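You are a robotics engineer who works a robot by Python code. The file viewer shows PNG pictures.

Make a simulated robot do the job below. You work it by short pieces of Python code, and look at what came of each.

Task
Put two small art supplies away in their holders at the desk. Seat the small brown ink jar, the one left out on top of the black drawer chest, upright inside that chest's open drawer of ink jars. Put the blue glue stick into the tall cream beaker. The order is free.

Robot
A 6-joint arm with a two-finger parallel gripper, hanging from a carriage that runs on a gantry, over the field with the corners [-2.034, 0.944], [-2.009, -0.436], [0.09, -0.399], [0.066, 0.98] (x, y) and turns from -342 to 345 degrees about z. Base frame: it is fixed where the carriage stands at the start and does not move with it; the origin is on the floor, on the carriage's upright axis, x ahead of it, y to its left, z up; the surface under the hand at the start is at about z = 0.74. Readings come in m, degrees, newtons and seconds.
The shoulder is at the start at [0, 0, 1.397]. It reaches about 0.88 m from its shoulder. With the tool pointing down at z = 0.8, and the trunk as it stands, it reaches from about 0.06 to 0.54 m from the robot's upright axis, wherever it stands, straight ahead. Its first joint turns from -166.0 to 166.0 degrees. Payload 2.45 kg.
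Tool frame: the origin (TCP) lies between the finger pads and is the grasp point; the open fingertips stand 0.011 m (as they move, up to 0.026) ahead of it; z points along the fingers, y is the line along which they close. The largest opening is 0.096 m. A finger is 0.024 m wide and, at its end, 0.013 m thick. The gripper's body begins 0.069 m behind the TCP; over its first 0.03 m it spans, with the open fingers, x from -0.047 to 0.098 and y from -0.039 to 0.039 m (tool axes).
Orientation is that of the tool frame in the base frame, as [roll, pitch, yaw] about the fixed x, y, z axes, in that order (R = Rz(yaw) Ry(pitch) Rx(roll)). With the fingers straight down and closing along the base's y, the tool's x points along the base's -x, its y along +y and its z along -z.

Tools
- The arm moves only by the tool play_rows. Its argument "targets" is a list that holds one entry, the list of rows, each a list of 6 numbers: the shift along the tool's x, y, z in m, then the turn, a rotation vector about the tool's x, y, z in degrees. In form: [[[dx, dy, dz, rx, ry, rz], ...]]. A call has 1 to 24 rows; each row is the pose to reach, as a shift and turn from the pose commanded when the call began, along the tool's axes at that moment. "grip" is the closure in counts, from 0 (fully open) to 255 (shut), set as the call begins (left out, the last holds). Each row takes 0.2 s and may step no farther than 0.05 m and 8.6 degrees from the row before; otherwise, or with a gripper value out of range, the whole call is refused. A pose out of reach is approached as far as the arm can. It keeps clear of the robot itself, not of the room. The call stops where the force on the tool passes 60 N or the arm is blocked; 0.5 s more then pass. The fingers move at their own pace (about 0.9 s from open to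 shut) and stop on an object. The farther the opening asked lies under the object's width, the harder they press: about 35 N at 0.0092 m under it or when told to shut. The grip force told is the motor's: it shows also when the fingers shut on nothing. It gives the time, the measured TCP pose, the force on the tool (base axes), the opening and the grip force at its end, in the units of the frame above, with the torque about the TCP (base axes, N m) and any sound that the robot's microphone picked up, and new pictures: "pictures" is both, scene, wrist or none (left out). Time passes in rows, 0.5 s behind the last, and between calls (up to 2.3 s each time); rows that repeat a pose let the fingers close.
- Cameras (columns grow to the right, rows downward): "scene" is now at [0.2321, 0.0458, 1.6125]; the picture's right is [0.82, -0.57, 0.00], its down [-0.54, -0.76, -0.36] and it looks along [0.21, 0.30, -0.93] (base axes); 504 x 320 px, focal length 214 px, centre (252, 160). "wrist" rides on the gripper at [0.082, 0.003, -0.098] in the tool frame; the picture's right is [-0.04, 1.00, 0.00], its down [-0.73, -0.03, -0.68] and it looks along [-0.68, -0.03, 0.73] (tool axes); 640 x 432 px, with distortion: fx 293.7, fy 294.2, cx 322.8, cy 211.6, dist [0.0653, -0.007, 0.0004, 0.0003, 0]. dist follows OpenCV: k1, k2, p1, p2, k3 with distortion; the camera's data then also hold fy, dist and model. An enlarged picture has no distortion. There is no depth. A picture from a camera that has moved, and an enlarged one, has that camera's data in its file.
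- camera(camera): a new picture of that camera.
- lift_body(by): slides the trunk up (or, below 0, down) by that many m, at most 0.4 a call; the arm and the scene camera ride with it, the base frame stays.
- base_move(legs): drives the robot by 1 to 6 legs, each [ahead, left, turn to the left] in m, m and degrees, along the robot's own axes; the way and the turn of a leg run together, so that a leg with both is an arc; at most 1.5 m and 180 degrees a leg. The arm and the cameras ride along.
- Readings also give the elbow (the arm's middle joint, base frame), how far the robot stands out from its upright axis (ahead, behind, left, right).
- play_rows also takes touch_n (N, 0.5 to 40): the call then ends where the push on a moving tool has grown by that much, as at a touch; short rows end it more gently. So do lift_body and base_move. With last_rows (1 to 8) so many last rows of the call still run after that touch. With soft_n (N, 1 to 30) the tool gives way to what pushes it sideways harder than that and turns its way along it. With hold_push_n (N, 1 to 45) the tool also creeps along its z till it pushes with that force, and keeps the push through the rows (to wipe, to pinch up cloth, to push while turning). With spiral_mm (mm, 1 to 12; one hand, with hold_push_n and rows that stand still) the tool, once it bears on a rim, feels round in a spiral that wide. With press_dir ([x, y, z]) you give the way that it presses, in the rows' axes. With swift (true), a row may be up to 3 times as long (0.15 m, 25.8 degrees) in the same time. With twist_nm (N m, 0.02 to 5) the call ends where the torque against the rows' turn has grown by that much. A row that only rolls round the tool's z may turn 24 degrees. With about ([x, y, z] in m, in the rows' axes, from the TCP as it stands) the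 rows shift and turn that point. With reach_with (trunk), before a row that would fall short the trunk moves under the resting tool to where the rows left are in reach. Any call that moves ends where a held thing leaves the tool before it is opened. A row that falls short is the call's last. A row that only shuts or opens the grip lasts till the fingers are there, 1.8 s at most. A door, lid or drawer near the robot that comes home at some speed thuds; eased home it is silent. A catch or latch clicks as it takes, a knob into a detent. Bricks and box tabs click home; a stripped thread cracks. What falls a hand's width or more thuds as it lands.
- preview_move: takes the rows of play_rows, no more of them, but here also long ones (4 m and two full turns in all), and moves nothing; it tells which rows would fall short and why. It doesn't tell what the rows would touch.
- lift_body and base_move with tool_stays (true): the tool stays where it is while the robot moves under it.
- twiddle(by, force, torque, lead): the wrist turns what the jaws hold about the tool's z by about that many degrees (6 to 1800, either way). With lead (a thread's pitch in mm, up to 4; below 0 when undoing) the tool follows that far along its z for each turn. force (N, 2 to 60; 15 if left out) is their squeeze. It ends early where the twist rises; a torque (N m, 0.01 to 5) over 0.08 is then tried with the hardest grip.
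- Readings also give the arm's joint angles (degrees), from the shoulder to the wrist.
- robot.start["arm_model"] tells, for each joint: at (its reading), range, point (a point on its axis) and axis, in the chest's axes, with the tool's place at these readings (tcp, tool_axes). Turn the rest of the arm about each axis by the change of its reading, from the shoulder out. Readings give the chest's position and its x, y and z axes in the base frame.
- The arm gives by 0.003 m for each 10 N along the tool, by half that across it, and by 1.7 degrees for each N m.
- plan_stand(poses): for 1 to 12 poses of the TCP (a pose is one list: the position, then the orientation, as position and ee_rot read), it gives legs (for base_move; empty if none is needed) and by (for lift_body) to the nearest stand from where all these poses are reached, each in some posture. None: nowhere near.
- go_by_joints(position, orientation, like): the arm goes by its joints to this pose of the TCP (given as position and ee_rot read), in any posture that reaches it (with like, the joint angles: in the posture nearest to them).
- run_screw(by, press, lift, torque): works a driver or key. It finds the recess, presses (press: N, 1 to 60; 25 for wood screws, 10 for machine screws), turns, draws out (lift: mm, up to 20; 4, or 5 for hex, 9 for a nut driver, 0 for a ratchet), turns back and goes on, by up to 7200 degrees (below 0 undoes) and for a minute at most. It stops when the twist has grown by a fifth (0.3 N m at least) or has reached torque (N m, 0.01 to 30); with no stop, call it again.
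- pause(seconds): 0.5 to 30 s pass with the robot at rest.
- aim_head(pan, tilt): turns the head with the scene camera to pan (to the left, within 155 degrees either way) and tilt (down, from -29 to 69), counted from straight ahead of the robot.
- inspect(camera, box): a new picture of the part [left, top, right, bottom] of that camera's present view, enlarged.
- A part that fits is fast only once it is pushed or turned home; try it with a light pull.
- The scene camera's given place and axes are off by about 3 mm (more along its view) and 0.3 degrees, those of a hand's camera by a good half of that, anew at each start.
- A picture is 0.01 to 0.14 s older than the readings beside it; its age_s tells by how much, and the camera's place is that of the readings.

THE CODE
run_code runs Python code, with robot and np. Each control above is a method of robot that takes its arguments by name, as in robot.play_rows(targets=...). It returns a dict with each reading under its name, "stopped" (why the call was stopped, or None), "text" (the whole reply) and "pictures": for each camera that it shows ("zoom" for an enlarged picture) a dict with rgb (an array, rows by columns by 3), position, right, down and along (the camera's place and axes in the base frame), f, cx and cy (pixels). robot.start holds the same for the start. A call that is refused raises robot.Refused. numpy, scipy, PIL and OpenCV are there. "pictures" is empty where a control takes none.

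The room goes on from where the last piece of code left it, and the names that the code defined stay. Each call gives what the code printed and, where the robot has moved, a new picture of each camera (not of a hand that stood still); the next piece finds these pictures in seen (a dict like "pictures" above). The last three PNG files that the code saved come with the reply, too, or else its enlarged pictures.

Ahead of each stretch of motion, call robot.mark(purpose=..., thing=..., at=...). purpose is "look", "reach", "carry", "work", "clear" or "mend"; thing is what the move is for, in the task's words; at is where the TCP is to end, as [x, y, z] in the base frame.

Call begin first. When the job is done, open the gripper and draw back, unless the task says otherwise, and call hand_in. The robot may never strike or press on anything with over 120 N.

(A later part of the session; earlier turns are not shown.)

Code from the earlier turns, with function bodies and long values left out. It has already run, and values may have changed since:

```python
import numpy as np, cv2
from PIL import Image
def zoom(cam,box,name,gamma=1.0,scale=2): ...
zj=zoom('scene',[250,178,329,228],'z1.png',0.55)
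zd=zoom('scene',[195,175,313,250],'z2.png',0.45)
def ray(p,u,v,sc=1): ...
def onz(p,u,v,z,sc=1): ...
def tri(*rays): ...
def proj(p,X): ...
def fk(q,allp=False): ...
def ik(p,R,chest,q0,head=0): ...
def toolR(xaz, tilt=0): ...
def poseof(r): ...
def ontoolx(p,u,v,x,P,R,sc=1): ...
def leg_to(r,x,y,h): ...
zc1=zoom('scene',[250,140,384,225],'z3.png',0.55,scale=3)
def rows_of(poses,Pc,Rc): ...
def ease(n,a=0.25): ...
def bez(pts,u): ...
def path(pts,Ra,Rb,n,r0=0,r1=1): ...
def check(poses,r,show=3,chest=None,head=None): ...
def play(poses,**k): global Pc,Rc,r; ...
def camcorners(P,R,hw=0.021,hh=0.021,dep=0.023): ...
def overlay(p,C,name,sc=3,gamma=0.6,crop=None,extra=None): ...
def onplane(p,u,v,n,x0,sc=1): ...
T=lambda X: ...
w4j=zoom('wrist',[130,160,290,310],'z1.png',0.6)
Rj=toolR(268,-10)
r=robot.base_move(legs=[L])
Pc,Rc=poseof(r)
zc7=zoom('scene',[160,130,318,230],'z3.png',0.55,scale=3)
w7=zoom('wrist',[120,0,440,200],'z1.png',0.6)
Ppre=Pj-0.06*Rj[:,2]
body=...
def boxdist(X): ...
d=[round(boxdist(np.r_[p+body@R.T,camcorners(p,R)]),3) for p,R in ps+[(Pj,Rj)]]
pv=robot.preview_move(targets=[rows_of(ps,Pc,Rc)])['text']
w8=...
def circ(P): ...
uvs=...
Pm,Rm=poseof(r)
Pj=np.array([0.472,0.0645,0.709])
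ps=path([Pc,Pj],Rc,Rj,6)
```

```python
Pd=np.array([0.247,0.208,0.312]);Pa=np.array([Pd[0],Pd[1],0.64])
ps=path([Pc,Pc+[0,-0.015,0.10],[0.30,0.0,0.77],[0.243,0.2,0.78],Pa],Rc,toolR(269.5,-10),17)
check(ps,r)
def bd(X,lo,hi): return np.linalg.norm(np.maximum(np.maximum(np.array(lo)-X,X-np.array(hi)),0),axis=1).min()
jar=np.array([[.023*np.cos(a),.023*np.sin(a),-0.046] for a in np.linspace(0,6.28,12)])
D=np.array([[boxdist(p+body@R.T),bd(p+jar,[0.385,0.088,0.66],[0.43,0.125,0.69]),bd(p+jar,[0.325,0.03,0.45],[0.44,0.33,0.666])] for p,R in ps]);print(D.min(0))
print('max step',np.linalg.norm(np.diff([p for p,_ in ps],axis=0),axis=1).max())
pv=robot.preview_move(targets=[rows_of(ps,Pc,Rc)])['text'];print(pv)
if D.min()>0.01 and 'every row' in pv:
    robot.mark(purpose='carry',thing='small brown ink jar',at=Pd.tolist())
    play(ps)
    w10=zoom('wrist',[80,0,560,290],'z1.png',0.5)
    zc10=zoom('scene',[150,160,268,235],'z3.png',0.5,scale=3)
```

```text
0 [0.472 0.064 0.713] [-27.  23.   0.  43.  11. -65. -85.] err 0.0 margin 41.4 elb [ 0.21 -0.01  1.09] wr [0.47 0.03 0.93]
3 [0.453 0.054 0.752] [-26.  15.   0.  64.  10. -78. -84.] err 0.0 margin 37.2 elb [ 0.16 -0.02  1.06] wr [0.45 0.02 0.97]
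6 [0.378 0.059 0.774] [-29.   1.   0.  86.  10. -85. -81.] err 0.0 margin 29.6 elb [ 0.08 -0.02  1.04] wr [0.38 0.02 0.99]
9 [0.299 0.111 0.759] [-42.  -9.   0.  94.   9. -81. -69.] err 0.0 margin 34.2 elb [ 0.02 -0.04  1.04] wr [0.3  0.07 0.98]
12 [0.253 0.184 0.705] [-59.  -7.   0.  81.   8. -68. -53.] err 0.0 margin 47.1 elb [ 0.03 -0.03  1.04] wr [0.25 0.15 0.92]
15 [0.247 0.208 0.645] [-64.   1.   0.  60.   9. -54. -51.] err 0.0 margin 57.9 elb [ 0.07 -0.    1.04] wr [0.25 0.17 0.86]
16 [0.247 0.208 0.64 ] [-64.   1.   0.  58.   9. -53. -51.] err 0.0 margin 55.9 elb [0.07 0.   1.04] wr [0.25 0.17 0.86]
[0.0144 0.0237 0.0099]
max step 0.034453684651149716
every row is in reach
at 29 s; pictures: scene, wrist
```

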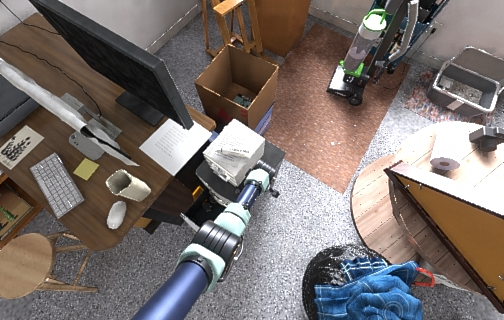

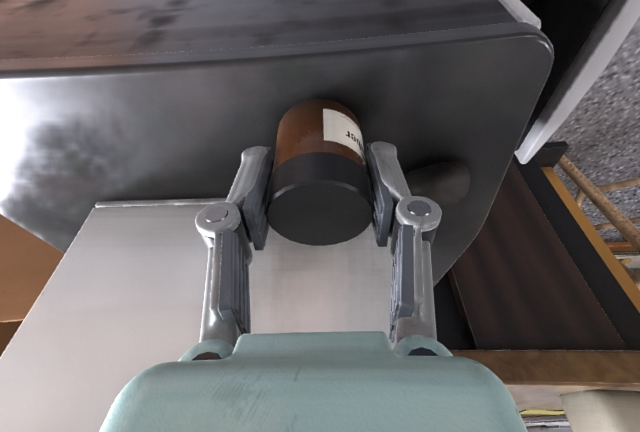

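```python
print(D[:,2].round(3))
if D[1:].min()>0.012:
    robot.mark(purpose='carry',thing='small brown ink jar',at=Pd.tolist())
    play(ps)
    w10=zoom('wrist',[80,0,560,290],'z1.png',0.5)
    zc10=zoom('scene',[150,160,268,235],'z3.png',0.5,scale=3)
```

```text
[0.01  0.014 0.025 0.04  0.052 0.059 0.062 0.06  0.055 0.047 0.041 0.042 0.049 0.054 0.055 0.055 0.055]
clock: 33.0
position: [0.2479, 0.2073, 0.638]
ee_rot: [-179.8, 9.7, -90.5]
wrist_force: [-0.1, 0.4, -1.0]
torque: [-0.02, 0.01, -0.05]
width: 0.0452
gripper_force: 22.2
joint angles: [-64.2, 1.6, 0.0, 57.5, 8.6, -52.5, -50.3]
elbow: [0.0717, 0.0022, 1.0451]
joints allow a turn about the tool's z of: [220.0, -120.0]
trunk travel left (down, up): [-0.591, 0.011]
robot x, y, heading: [0.0397, -0.0274, -20.1]
stands out: [0.331, 0.094, 0.331, 0.094]
chest position: [0.038, -0.0301, 1.3973]
chest axes: [[0.9393, -0.3432, 0.0], [0.3432, 0.9393, 0.0], [0.0, 0.0, 1.0]]
head pan, tilt: [54.9, 68.8]
cmd [0.247 0.208 0.64 ] rot err [-0.3017 -0.1944 -0.0342]
z1.png {'f': 407.3, 'cx': 323.7, 'cy': 296.2} (435, 640, 3)
z3.png {'f': 915.1, 'cx': 435.5, 'cy': 0.0} (320, 504, 3)
at 33 s; pictures: scene, wrist, z1.png, z3.png
```

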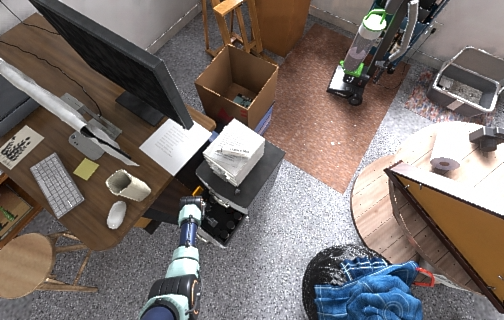

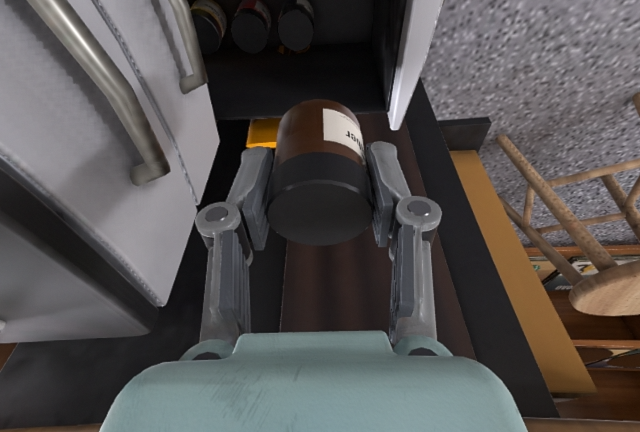

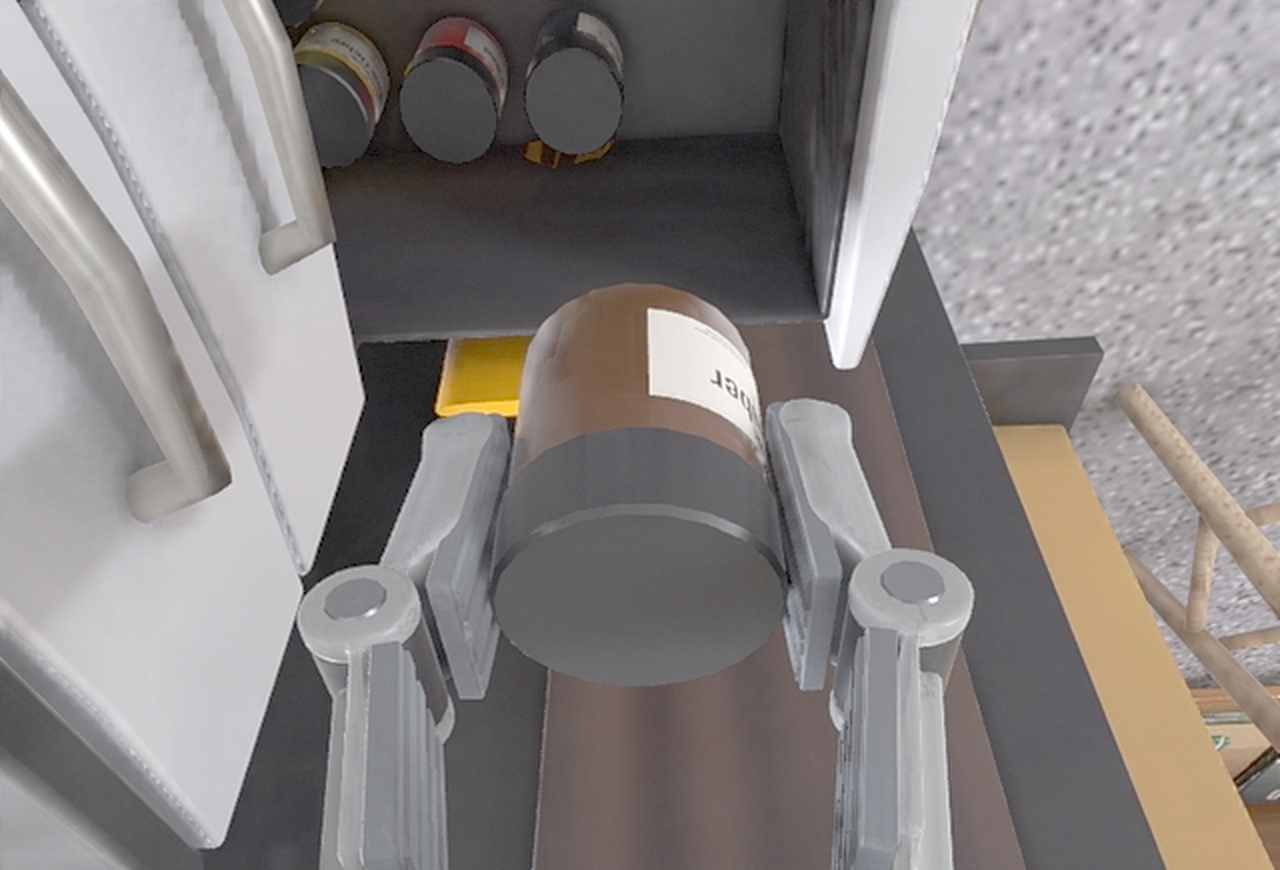

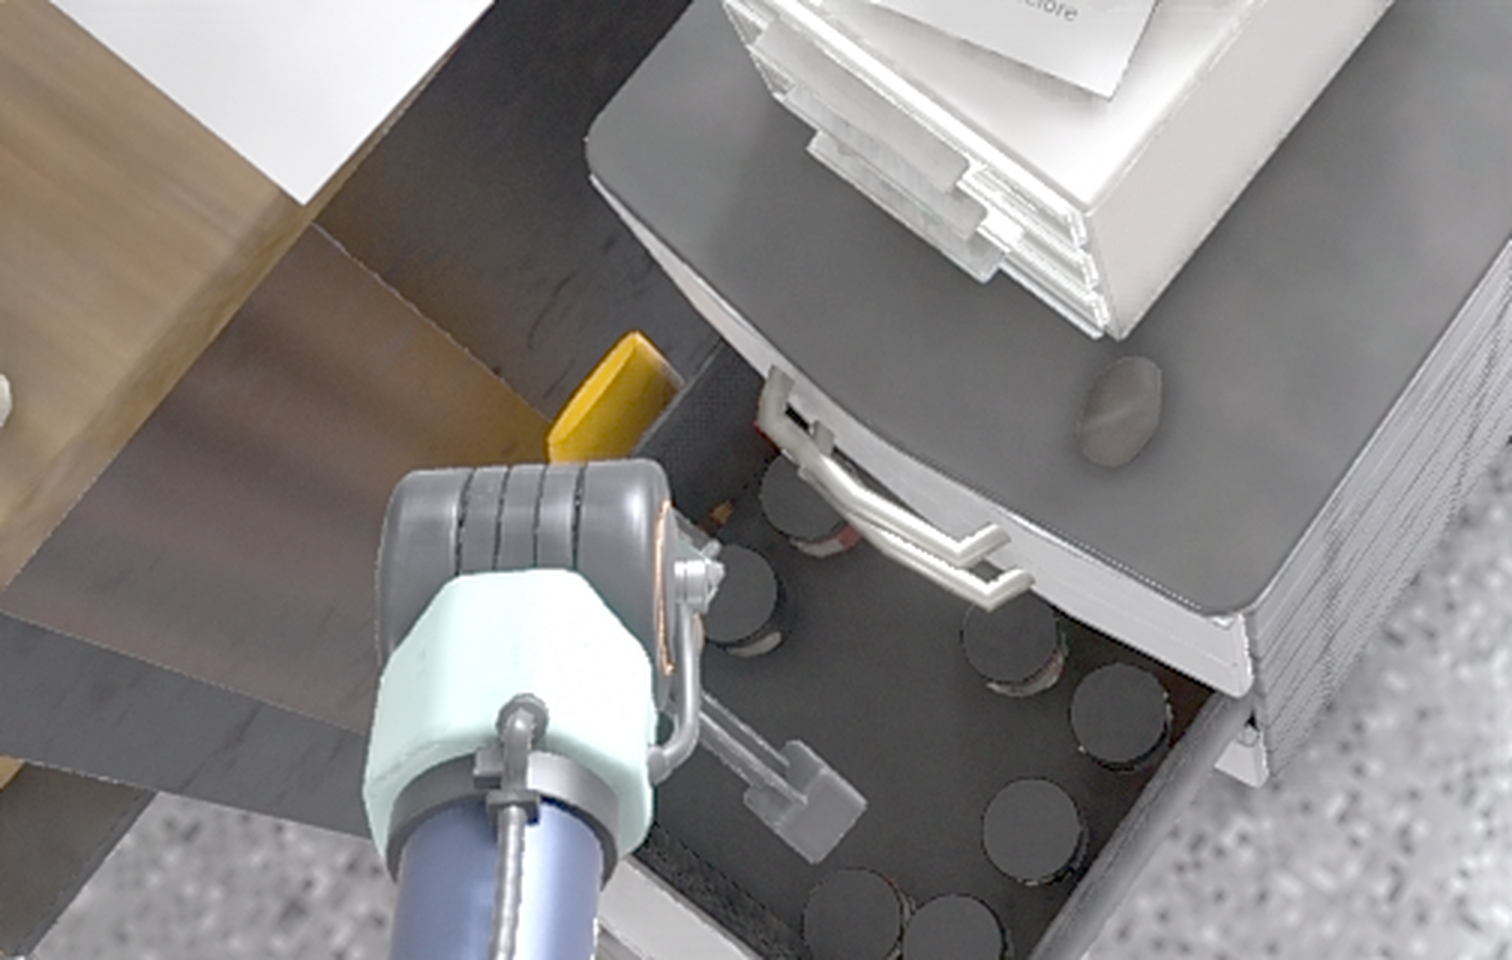

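```python
print('jar A',tri(ray(w10,575,101,2),ray(zd,365,251,2),ray(zc1,402,519,3)))
print('jar B',tri(ray(w10,451,110,2),ray(zd,433,204,2),ray(zc1,455,436,3)))
print('floor corner',tri(ray(w10,778,134,2),ray(zd,225,297,2)))
print('rim corner',onz(w10,822,320,0.437,2),'front top inner',onz(w10,828,322,0.448,2),onz(w10,880,0,0.448,2))
print('wrist extent',[onz(zc10,*uv,0.857,3) for uv in [(660,462),(722,572),(400,470),(700,740),(376,590)]])
print('camera extent',[onz(zc10,*uv,0.725,3) for uv in [(815,863),(867,802)]])
print('handle',[onz(zc10,*uv,0.617,3) for uv in [(760,425),(850,510),(958,562)]])
print('side wall',onz(zc10,1140,810,0.44,3),'jars',[onz(zc10,*uv,0.323,3) for uv in [(852,915),(955,945),(1032,830)]])
overlay(zc10,None,'o1.png',extra=np.array([[Pd[0]+.003+.023*np.cos(a),Pd[1]+.004+.023*np.sin(a),0.27] for a in np.linspace(0,6.28,24)]),gamma=0.5)
```

```text
jar A (array([0.2854, 0.2706, 0.3157]), np.float64(0.005))
jar B (array([0.344 , 0.2718, 0.3115]), np.float64(0.0043))
floor corner (array([0.1837, 0.3117, 0.2627]), np.float64(0.0046))
rim corner [0.18   0.3063 0.437 ] front top inner [0.18   0.2998 0.448 ] [0.1786 0.1947 0.448 ]
wrist extent [array([0.2991, 0.1686, 0.857 ]), array([0.2854, 0.1353, 0.857 ]), array([0.2562, 0.2262, 0.857 ]), array([0.2474, 0.1118, 0.857 ]), array([0.2277, 0.2096, 0.857 ])]
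camera extent [array([0.2346, 0.0905, 0.725 ]), array([0.2581, 0.0886, 0.725 ])]
handle [array([0.3388, 0.2223, 0.617 ]), array([0.3332, 0.1759, 0.617 ]), array([0.3406, 0.1323, 0.617 ])]
side wall [0.3149 0.0447 0.44  ] jars [array([0.2092, 0.1348, 0.323 ]), array([0.2254, 0.0894, 0.323 ]), array([0.2842, 0.0908, 0.323 ])]
at 33 s; pictures: o1.png
```

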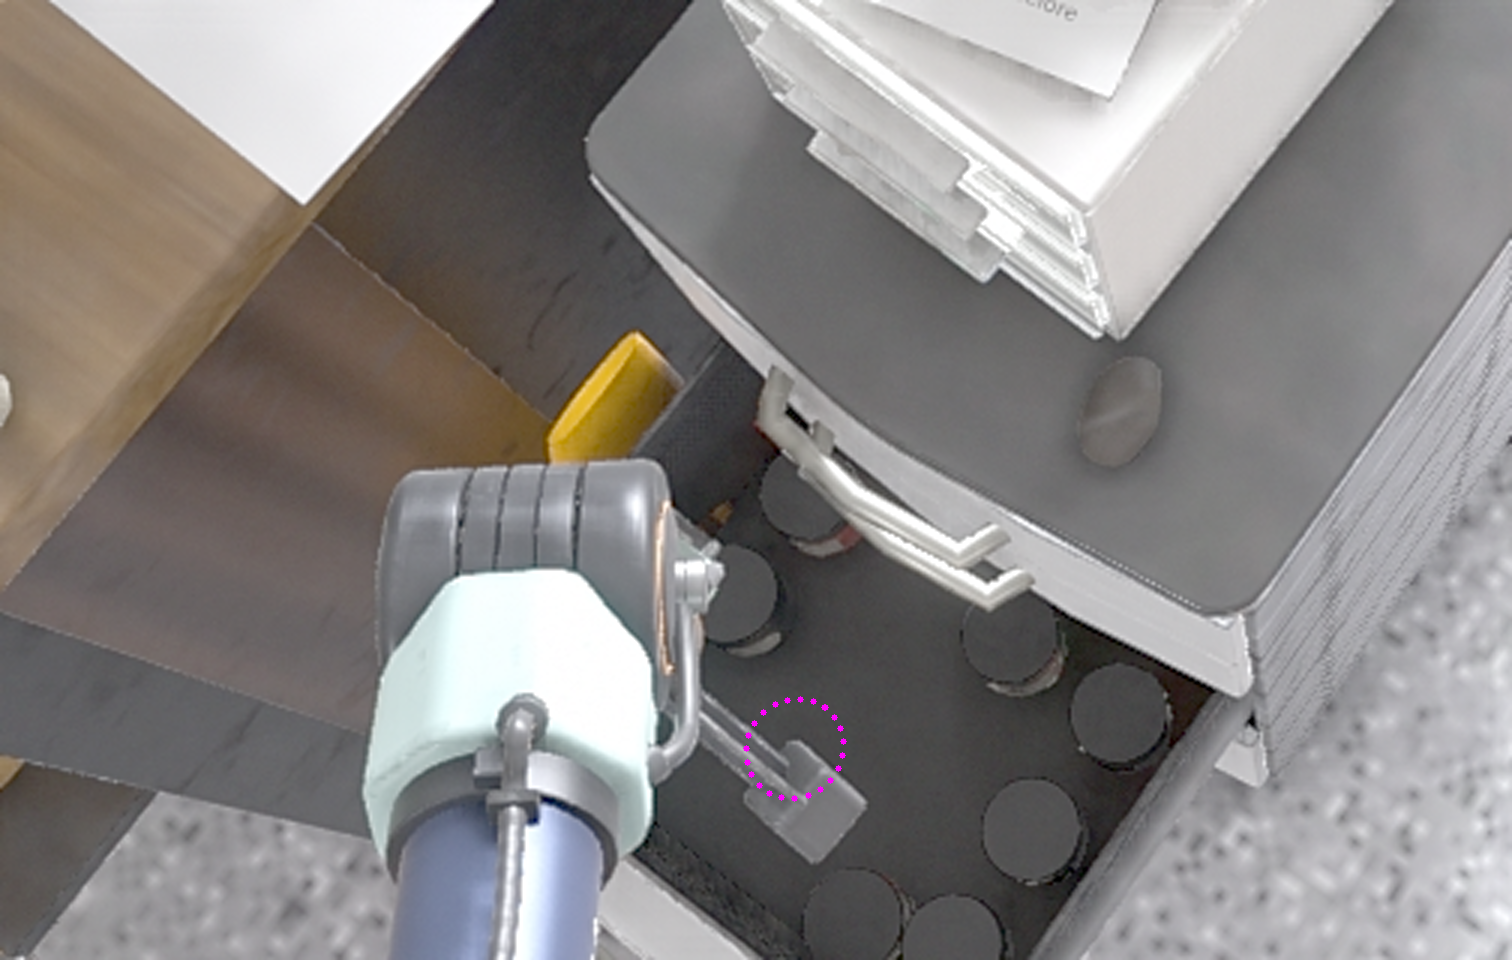

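```python
robot.mark(purpose='carry',thing='small brown ink jar',at=[0.247,0.208,0.308])
r=robot.lift_body(by=-0.302);print(r['text'])
Pc=Pc+[0,0,-0.302]
w11=zoom('wrist',[80,0,560,290],'z1.png',0.6)
```

```text
clock: 37.2
position: [0.2475, 0.2073, 0.3372]
ee_rot: [-179.8, 9.7, -90.5]
wrist_force: [-0.4, 0.2, -1.1]
torque: [-0.02, -0.03, 0.0]
width: 0.0452
gripper_force: 22.8
joint angles: [-64.2, 1.5, 0.0, 57.8, 8.6, -52.7, -50.2]
elbow: [0.0723, 0.0027, 0.7409]
trunk travel left (down, up): [-0.289, 0.313]
robot x, y, heading: [0.0397, -0.0274, -20.1]
stands out: [0.331, 0.094, 0.331, 0.094]
chest position: [0.0394, -0.031, 1.0948]
chest axes: [[0.9393, -0.3432, 0.0], [0.3432, 0.9393, 0.0], [0.0, 0.0, 1.0]]
head pan, tilt: [54.9, 68.8]
z1.png {'f': 407.3, 'cx': 323.7, 'cy': 296.2} (435, 640, 3)
at 37 s; pictures: scene, wrist, z1.png
```

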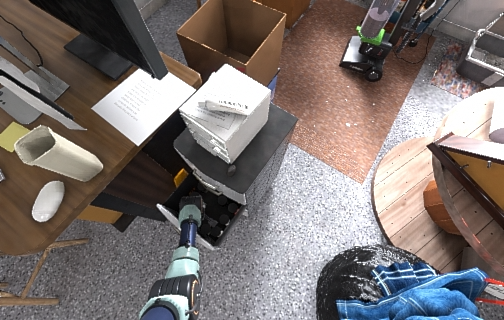

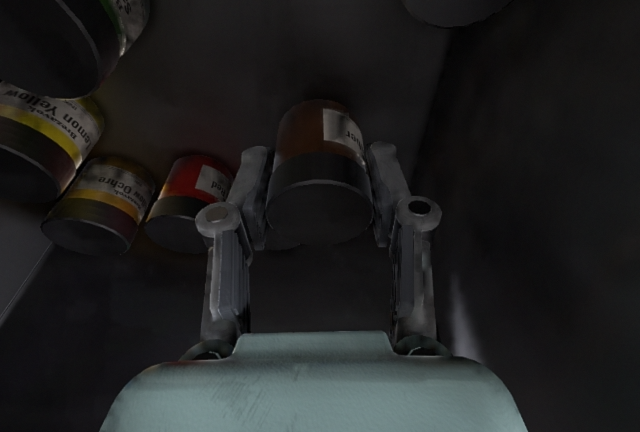

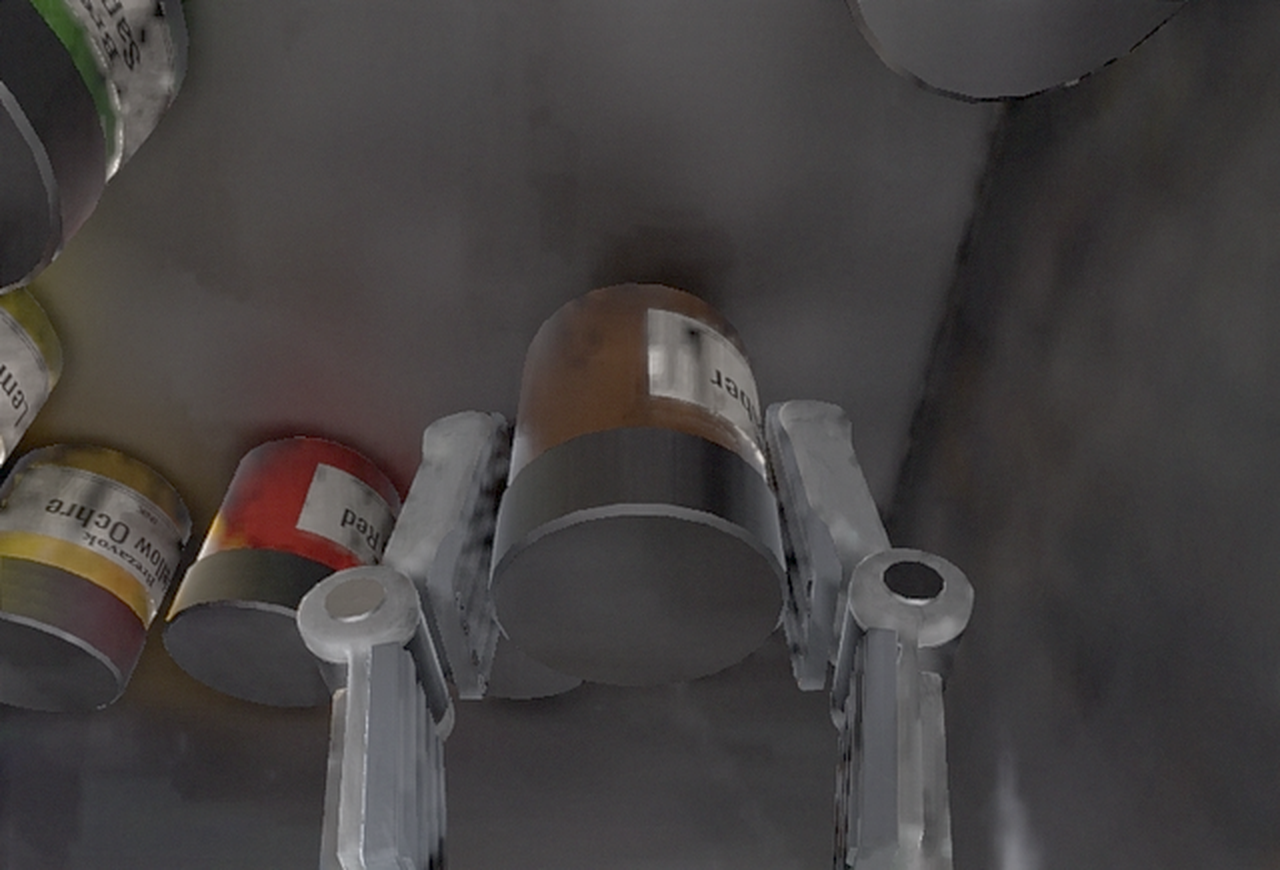

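```python
fl,e=tri(ray(w11,305,436,2),ray(w10,459,15,2));print('floor',fl,e)
zs_=[0.334,0.329,0.324,0.320,0.317,0.3145,0.312,0.310,0.308,0.306,0.304,0.302,0.300,0.298,0.296]
ps=[(np.array([Pc[0],Pc[1],z]),Rc) for z in zs_]
robot.mark(purpose='carry',thing='small brown ink jar',at=[0.247,0.208,0.308])
play(ps,touch_n=2.5)
w12=zoom('wrist',[80,0,560,290],'z1.png',0.6)
```

```text
floor [0.3379 0.248  0.2608] 0.0001
clock: 40.1
position: [0.2472, 0.2081, 0.3059]
ee_rot: [-179.8, 9.7, -90.5]
wrist_force: [-0.4, -0.2, -0.3]
torque: [0.01, 0.0, -0.01]
width: 0.0452
gripper_force: 23.1
joint angles: [-64.2, 7.4, 0.0, 41.9, 10.1, -42.9, -52.4]
elbow: [0.0964, 0.0277, 0.7489]
joints allow a turn about the tool's z of: [220.0, -120.0]
trunk travel left (down, up): [-0.289, 0.313]
robot x, y, heading: [0.0397, -0.0274, -20.1]
stands out: [0.331, 0.094, 0.332, 0.094]
chest position: [0.0394, -0.031, 1.0948]
chest axes: [[0.9393, -0.3432, 0.0], [0.3432, 0.9393, 0.0], [0.0, 0.0, 1.0]]
head pan, tilt: [54.9, 68.8]
stopped in row 12: the force on the tool changed by as much as was asked; the commanded pose now lies on the row's line, as far along as the tool got
cmd [0.2472 0.2081 0.3059] rot err [0. 0. 0.]
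z1.png {'f': 407.3, 'cx': 323.7, 'cy': 296.2} (435, 640, 3)
at 40 s; pictures: scene, wrist, z1.png
```

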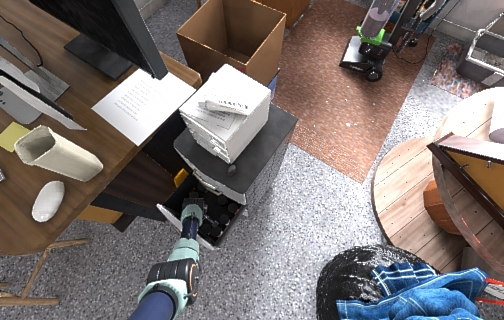

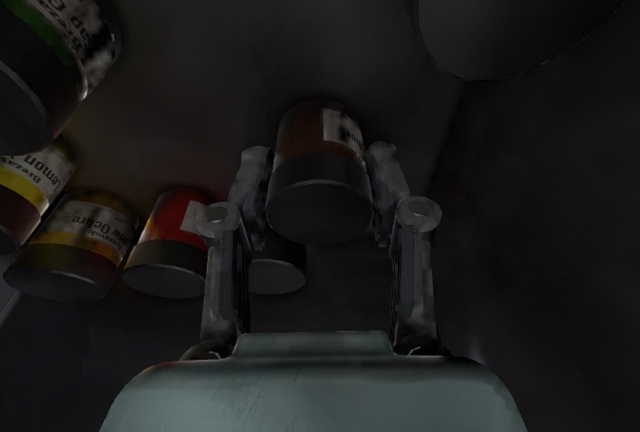

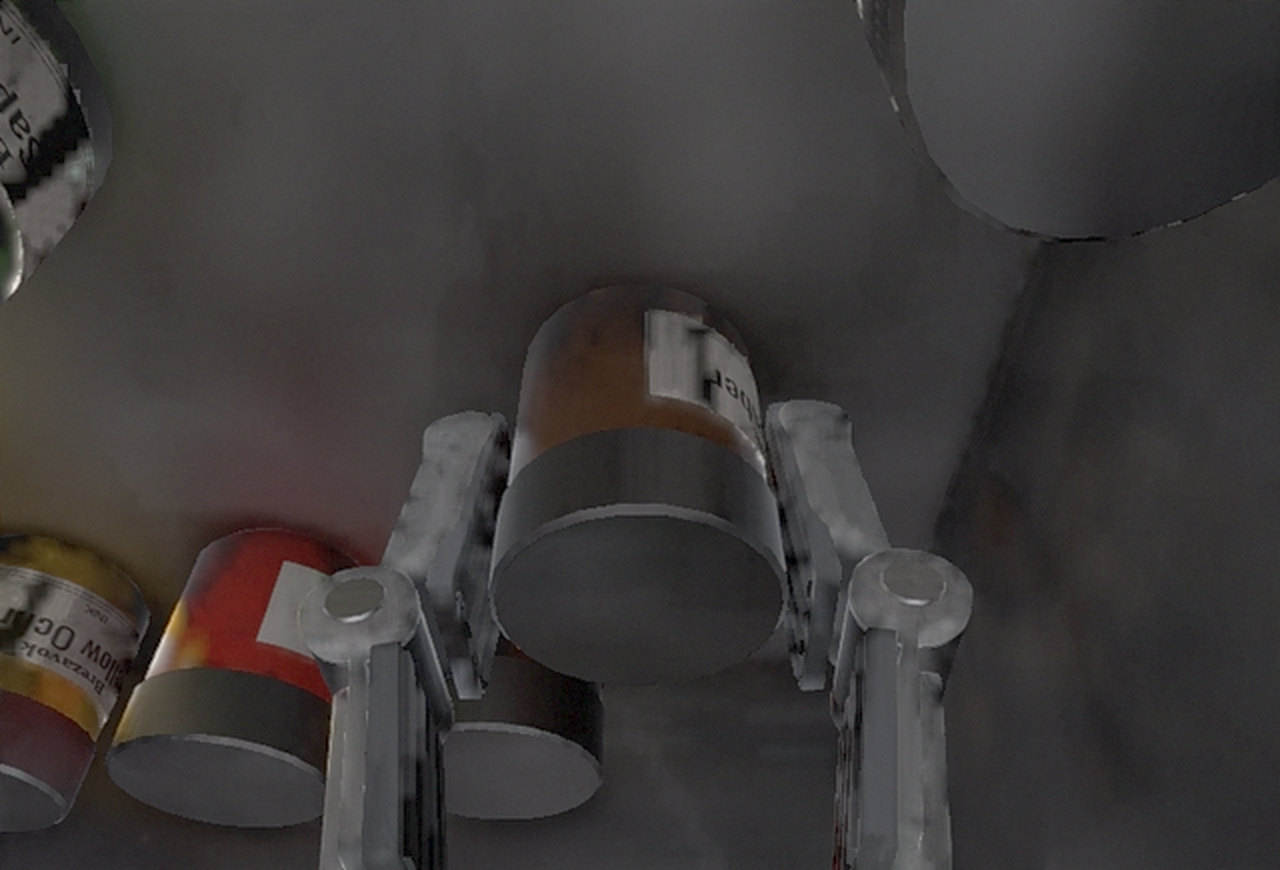

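```python
robot.mark(purpose='clear',thing='small brown ink jar',at=[0.247,0.208,0.606])
play([(Pc,Rc)],grip=88,pictures='wrist')
Image.fromarray((255*(r['pictures']['wrist']['rgb']/255.)**0.5).astype(np.uint8)).save('z1.png')
if not r['stopped'] and r['width']>0.058:
    r=robot.lift_body(by=0.30);print(r['text'])
    Pc=Pc+[0,0,0.30]
    zc13=zoom('scene',[175,190,254,240],'z3.png',0.42,scale=3)
    zb13=zoom('scene',[20,110,290,250],'z2.png',0.8,scale=3)
```

```text
clock: 40.6
position: [0.2472, 0.2082, 0.3059]
ee_rot: [-179.8, 9.7, -90.5]
wrist_force: [0.5, 0.2, -0.2]
mean force: [-0.18, -0.35, 0.16]
torque: [0.0, -0.04, -0.01]
width: 0.0627
gripper_force: 0.0
joint angles: [-64.2, 7.4, 0.0, 41.9, 10.1, -42.9, -52.4]
elbow: [0.0964, 0.0277, 0.7489]
joints allow a turn about the tool's z of: [220.0, -120.0]
trunk travel left (down, up): [-0.289, 0.313]
robot x, y, heading: [0.0397, -0.0274, -20.1]
stands out: [0.331, 0.094, 0.332, 0.094]
chest position: [0.0394, -0.031, 1.0948]
chest axes: [[0.9393, -0.3432, 0.0], [0.3432, 0.9393, 0.0], [0.0, 0.0, 1.0]]
head pan, tilt: [54.9, 68.8]
cmd [0.2472 0.2081 0.3059] rot err [0. 0. 0.]
clock: 44.9
position: [0.2464, 0.2068, 0.6051]
ee_rot: [-179.8, 9.7, -90.5]
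wrist_force: [-0.1, 0.8, 0.4]
torque: [0.01, -0.01, -0.01]
width: 0.0627
gripper_force: 0.1
joint angles: [-64.2, 7.4, 0.0, 41.8, 10.1, -42.7, -52.4]
elbow: [0.0966, 0.0287, 1.0499]
trunk travel left (down, up): [-0.589, 0.013]
robot x, y, heading: [0.0397, -0.0274, -20.1]
stands out: [0.331, 0.094, 0.331, 0.094]
chest position: [0.0392, -0.0309, 1.3951]
chest axes: [[0.9393, -0.3432, 0.0], [0.3432, 0.9393, 0.0], [0.0, 0.0, 1.0]]
head pan, tilt: [54.9, 68.8]
z3.png {'f': 1368.4, 'cx': 491.2, 'cy': -190.9} (320, 504, 3)
z2.png {'f': 400.4, 'cx': 433.1, 'cy': 122.7} (320, 504, 3)
at 45 s; pictures: scene, wrist, z1.png, z3.png, z2.png
```

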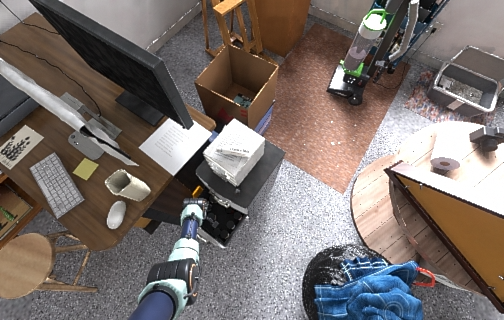

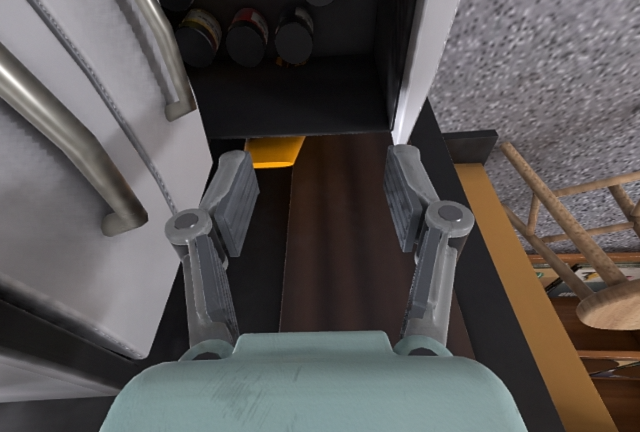

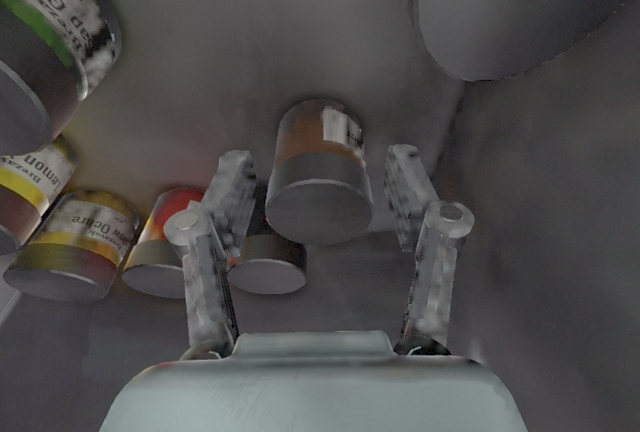

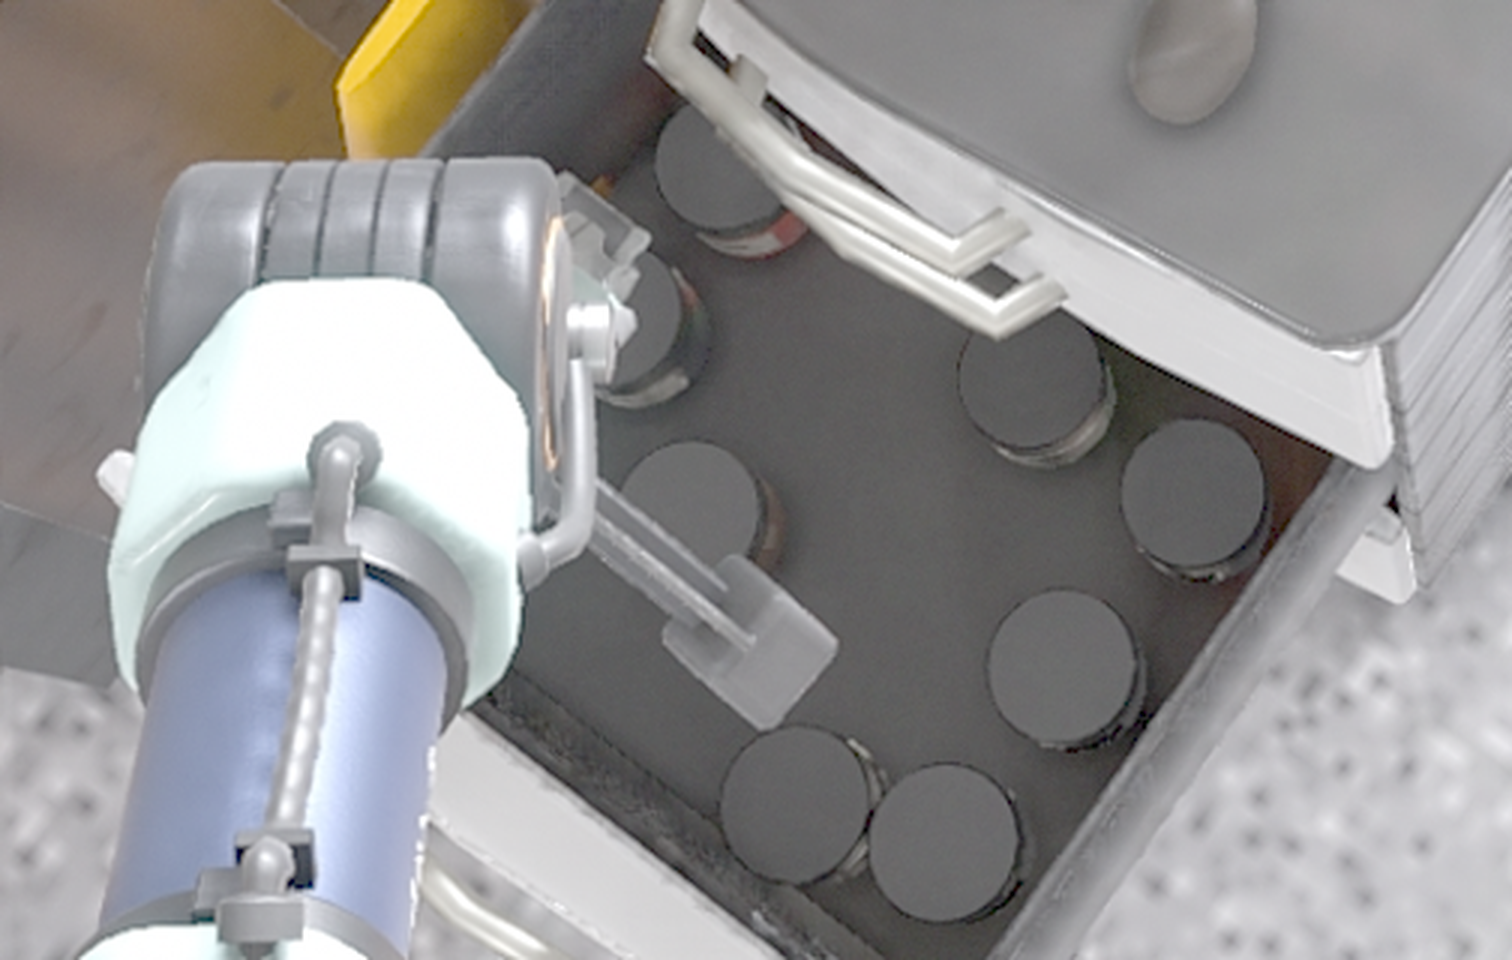

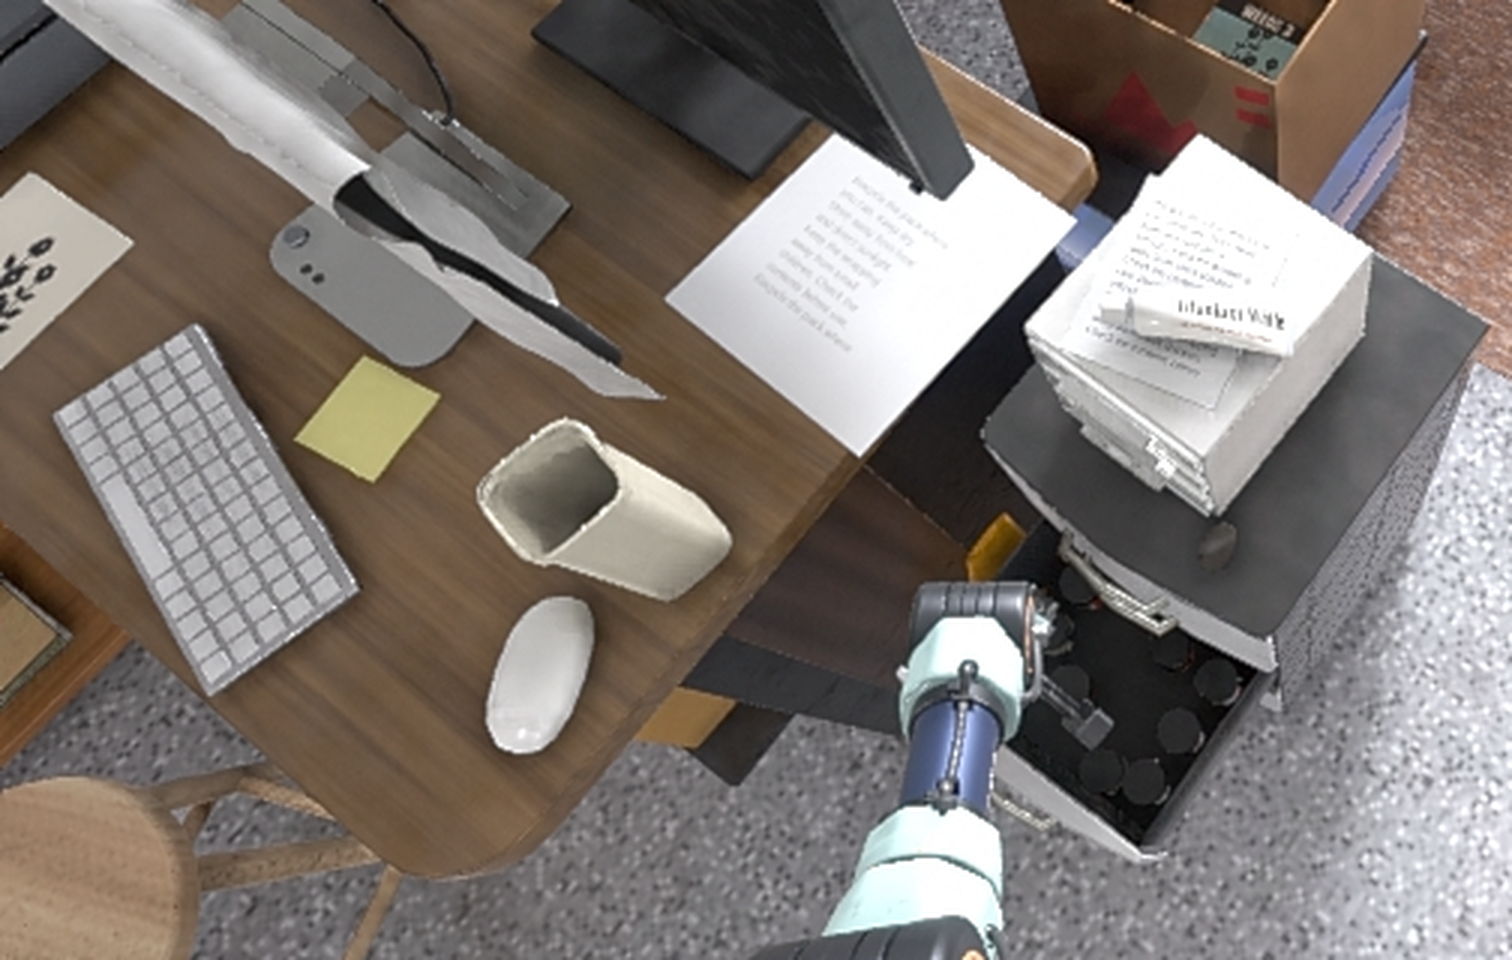

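```python
Pe=np.array([0.19,0.18,0.75])
ps=path([Pc,Pe],Rc,Rc,7)
robot.mark(purpose='clear',thing='small brown ink jar',at=Pe.tolist())
play(ps,grip=0)
zc14=zoom('scene',[175,190,269,250],'z3.png',0.42,scale=3)
```

```text
clock: 46.6
position: [0.1898, 0.1766, 0.7481]
ee_rot: [-179.7, 9.7, -90.5]
wrist_force: [-0.6, -0.4, 0.7]
torque: [0.04, -0.01, -0.02]
width: 0.0958
gripper_force: 0.2
joint angles: [-68.8, -17.0, 0.0, 98.9, 6.4, -74.5, -42.1]
elbow: [-0.0061, -0.0834, 1.0482]
joints allow a turn about the tool's z of: [210.0, -130.0]
trunk travel left (down, up): [-0.589, 0.013]
robot x, y, heading: [0.0397, -0.0274, -20.1]
stands out: [0.331, 0.094, 0.283, 0.132]
chest position: [0.0392, -0.0309, 1.3951]
chest axes: [[0.9393, -0.3432, 0.0], [0.3432, 0.9393, 0.0], [0.0, 0.0, 1.0]]
head pan, tilt: [54.9, 68.8]
cmd [0.19 0.18 0.75] rot err [-0.0009 -0.0986 -0.0168]
z3.png {'f': 1143.9, 'cx': 412.0, 'cy': -160.0} (320, 504, 3)
at 47 s; pictures: scene, wrist, z3.png
```

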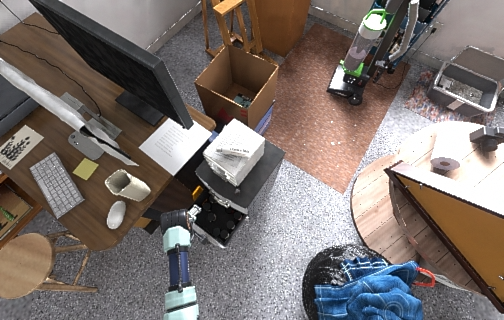

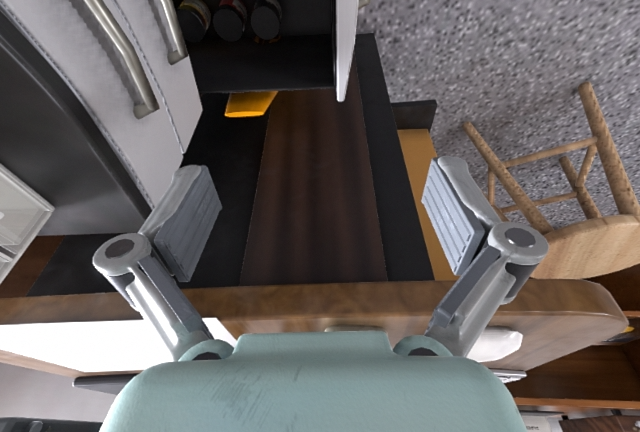

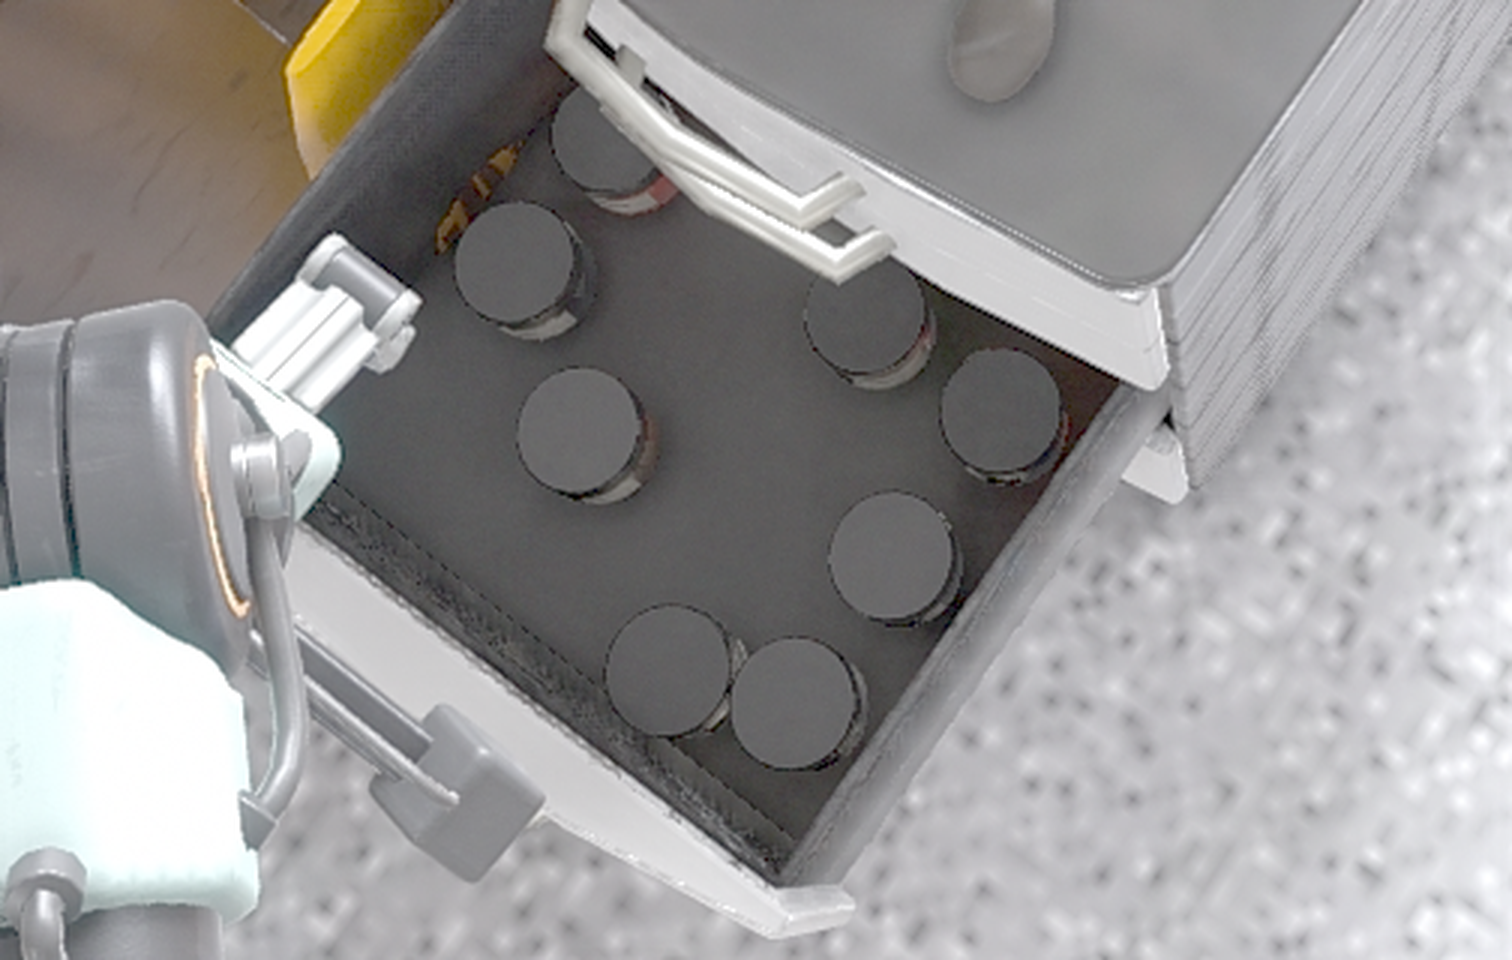

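Request:
hand_in()

```text
Handed in.
```

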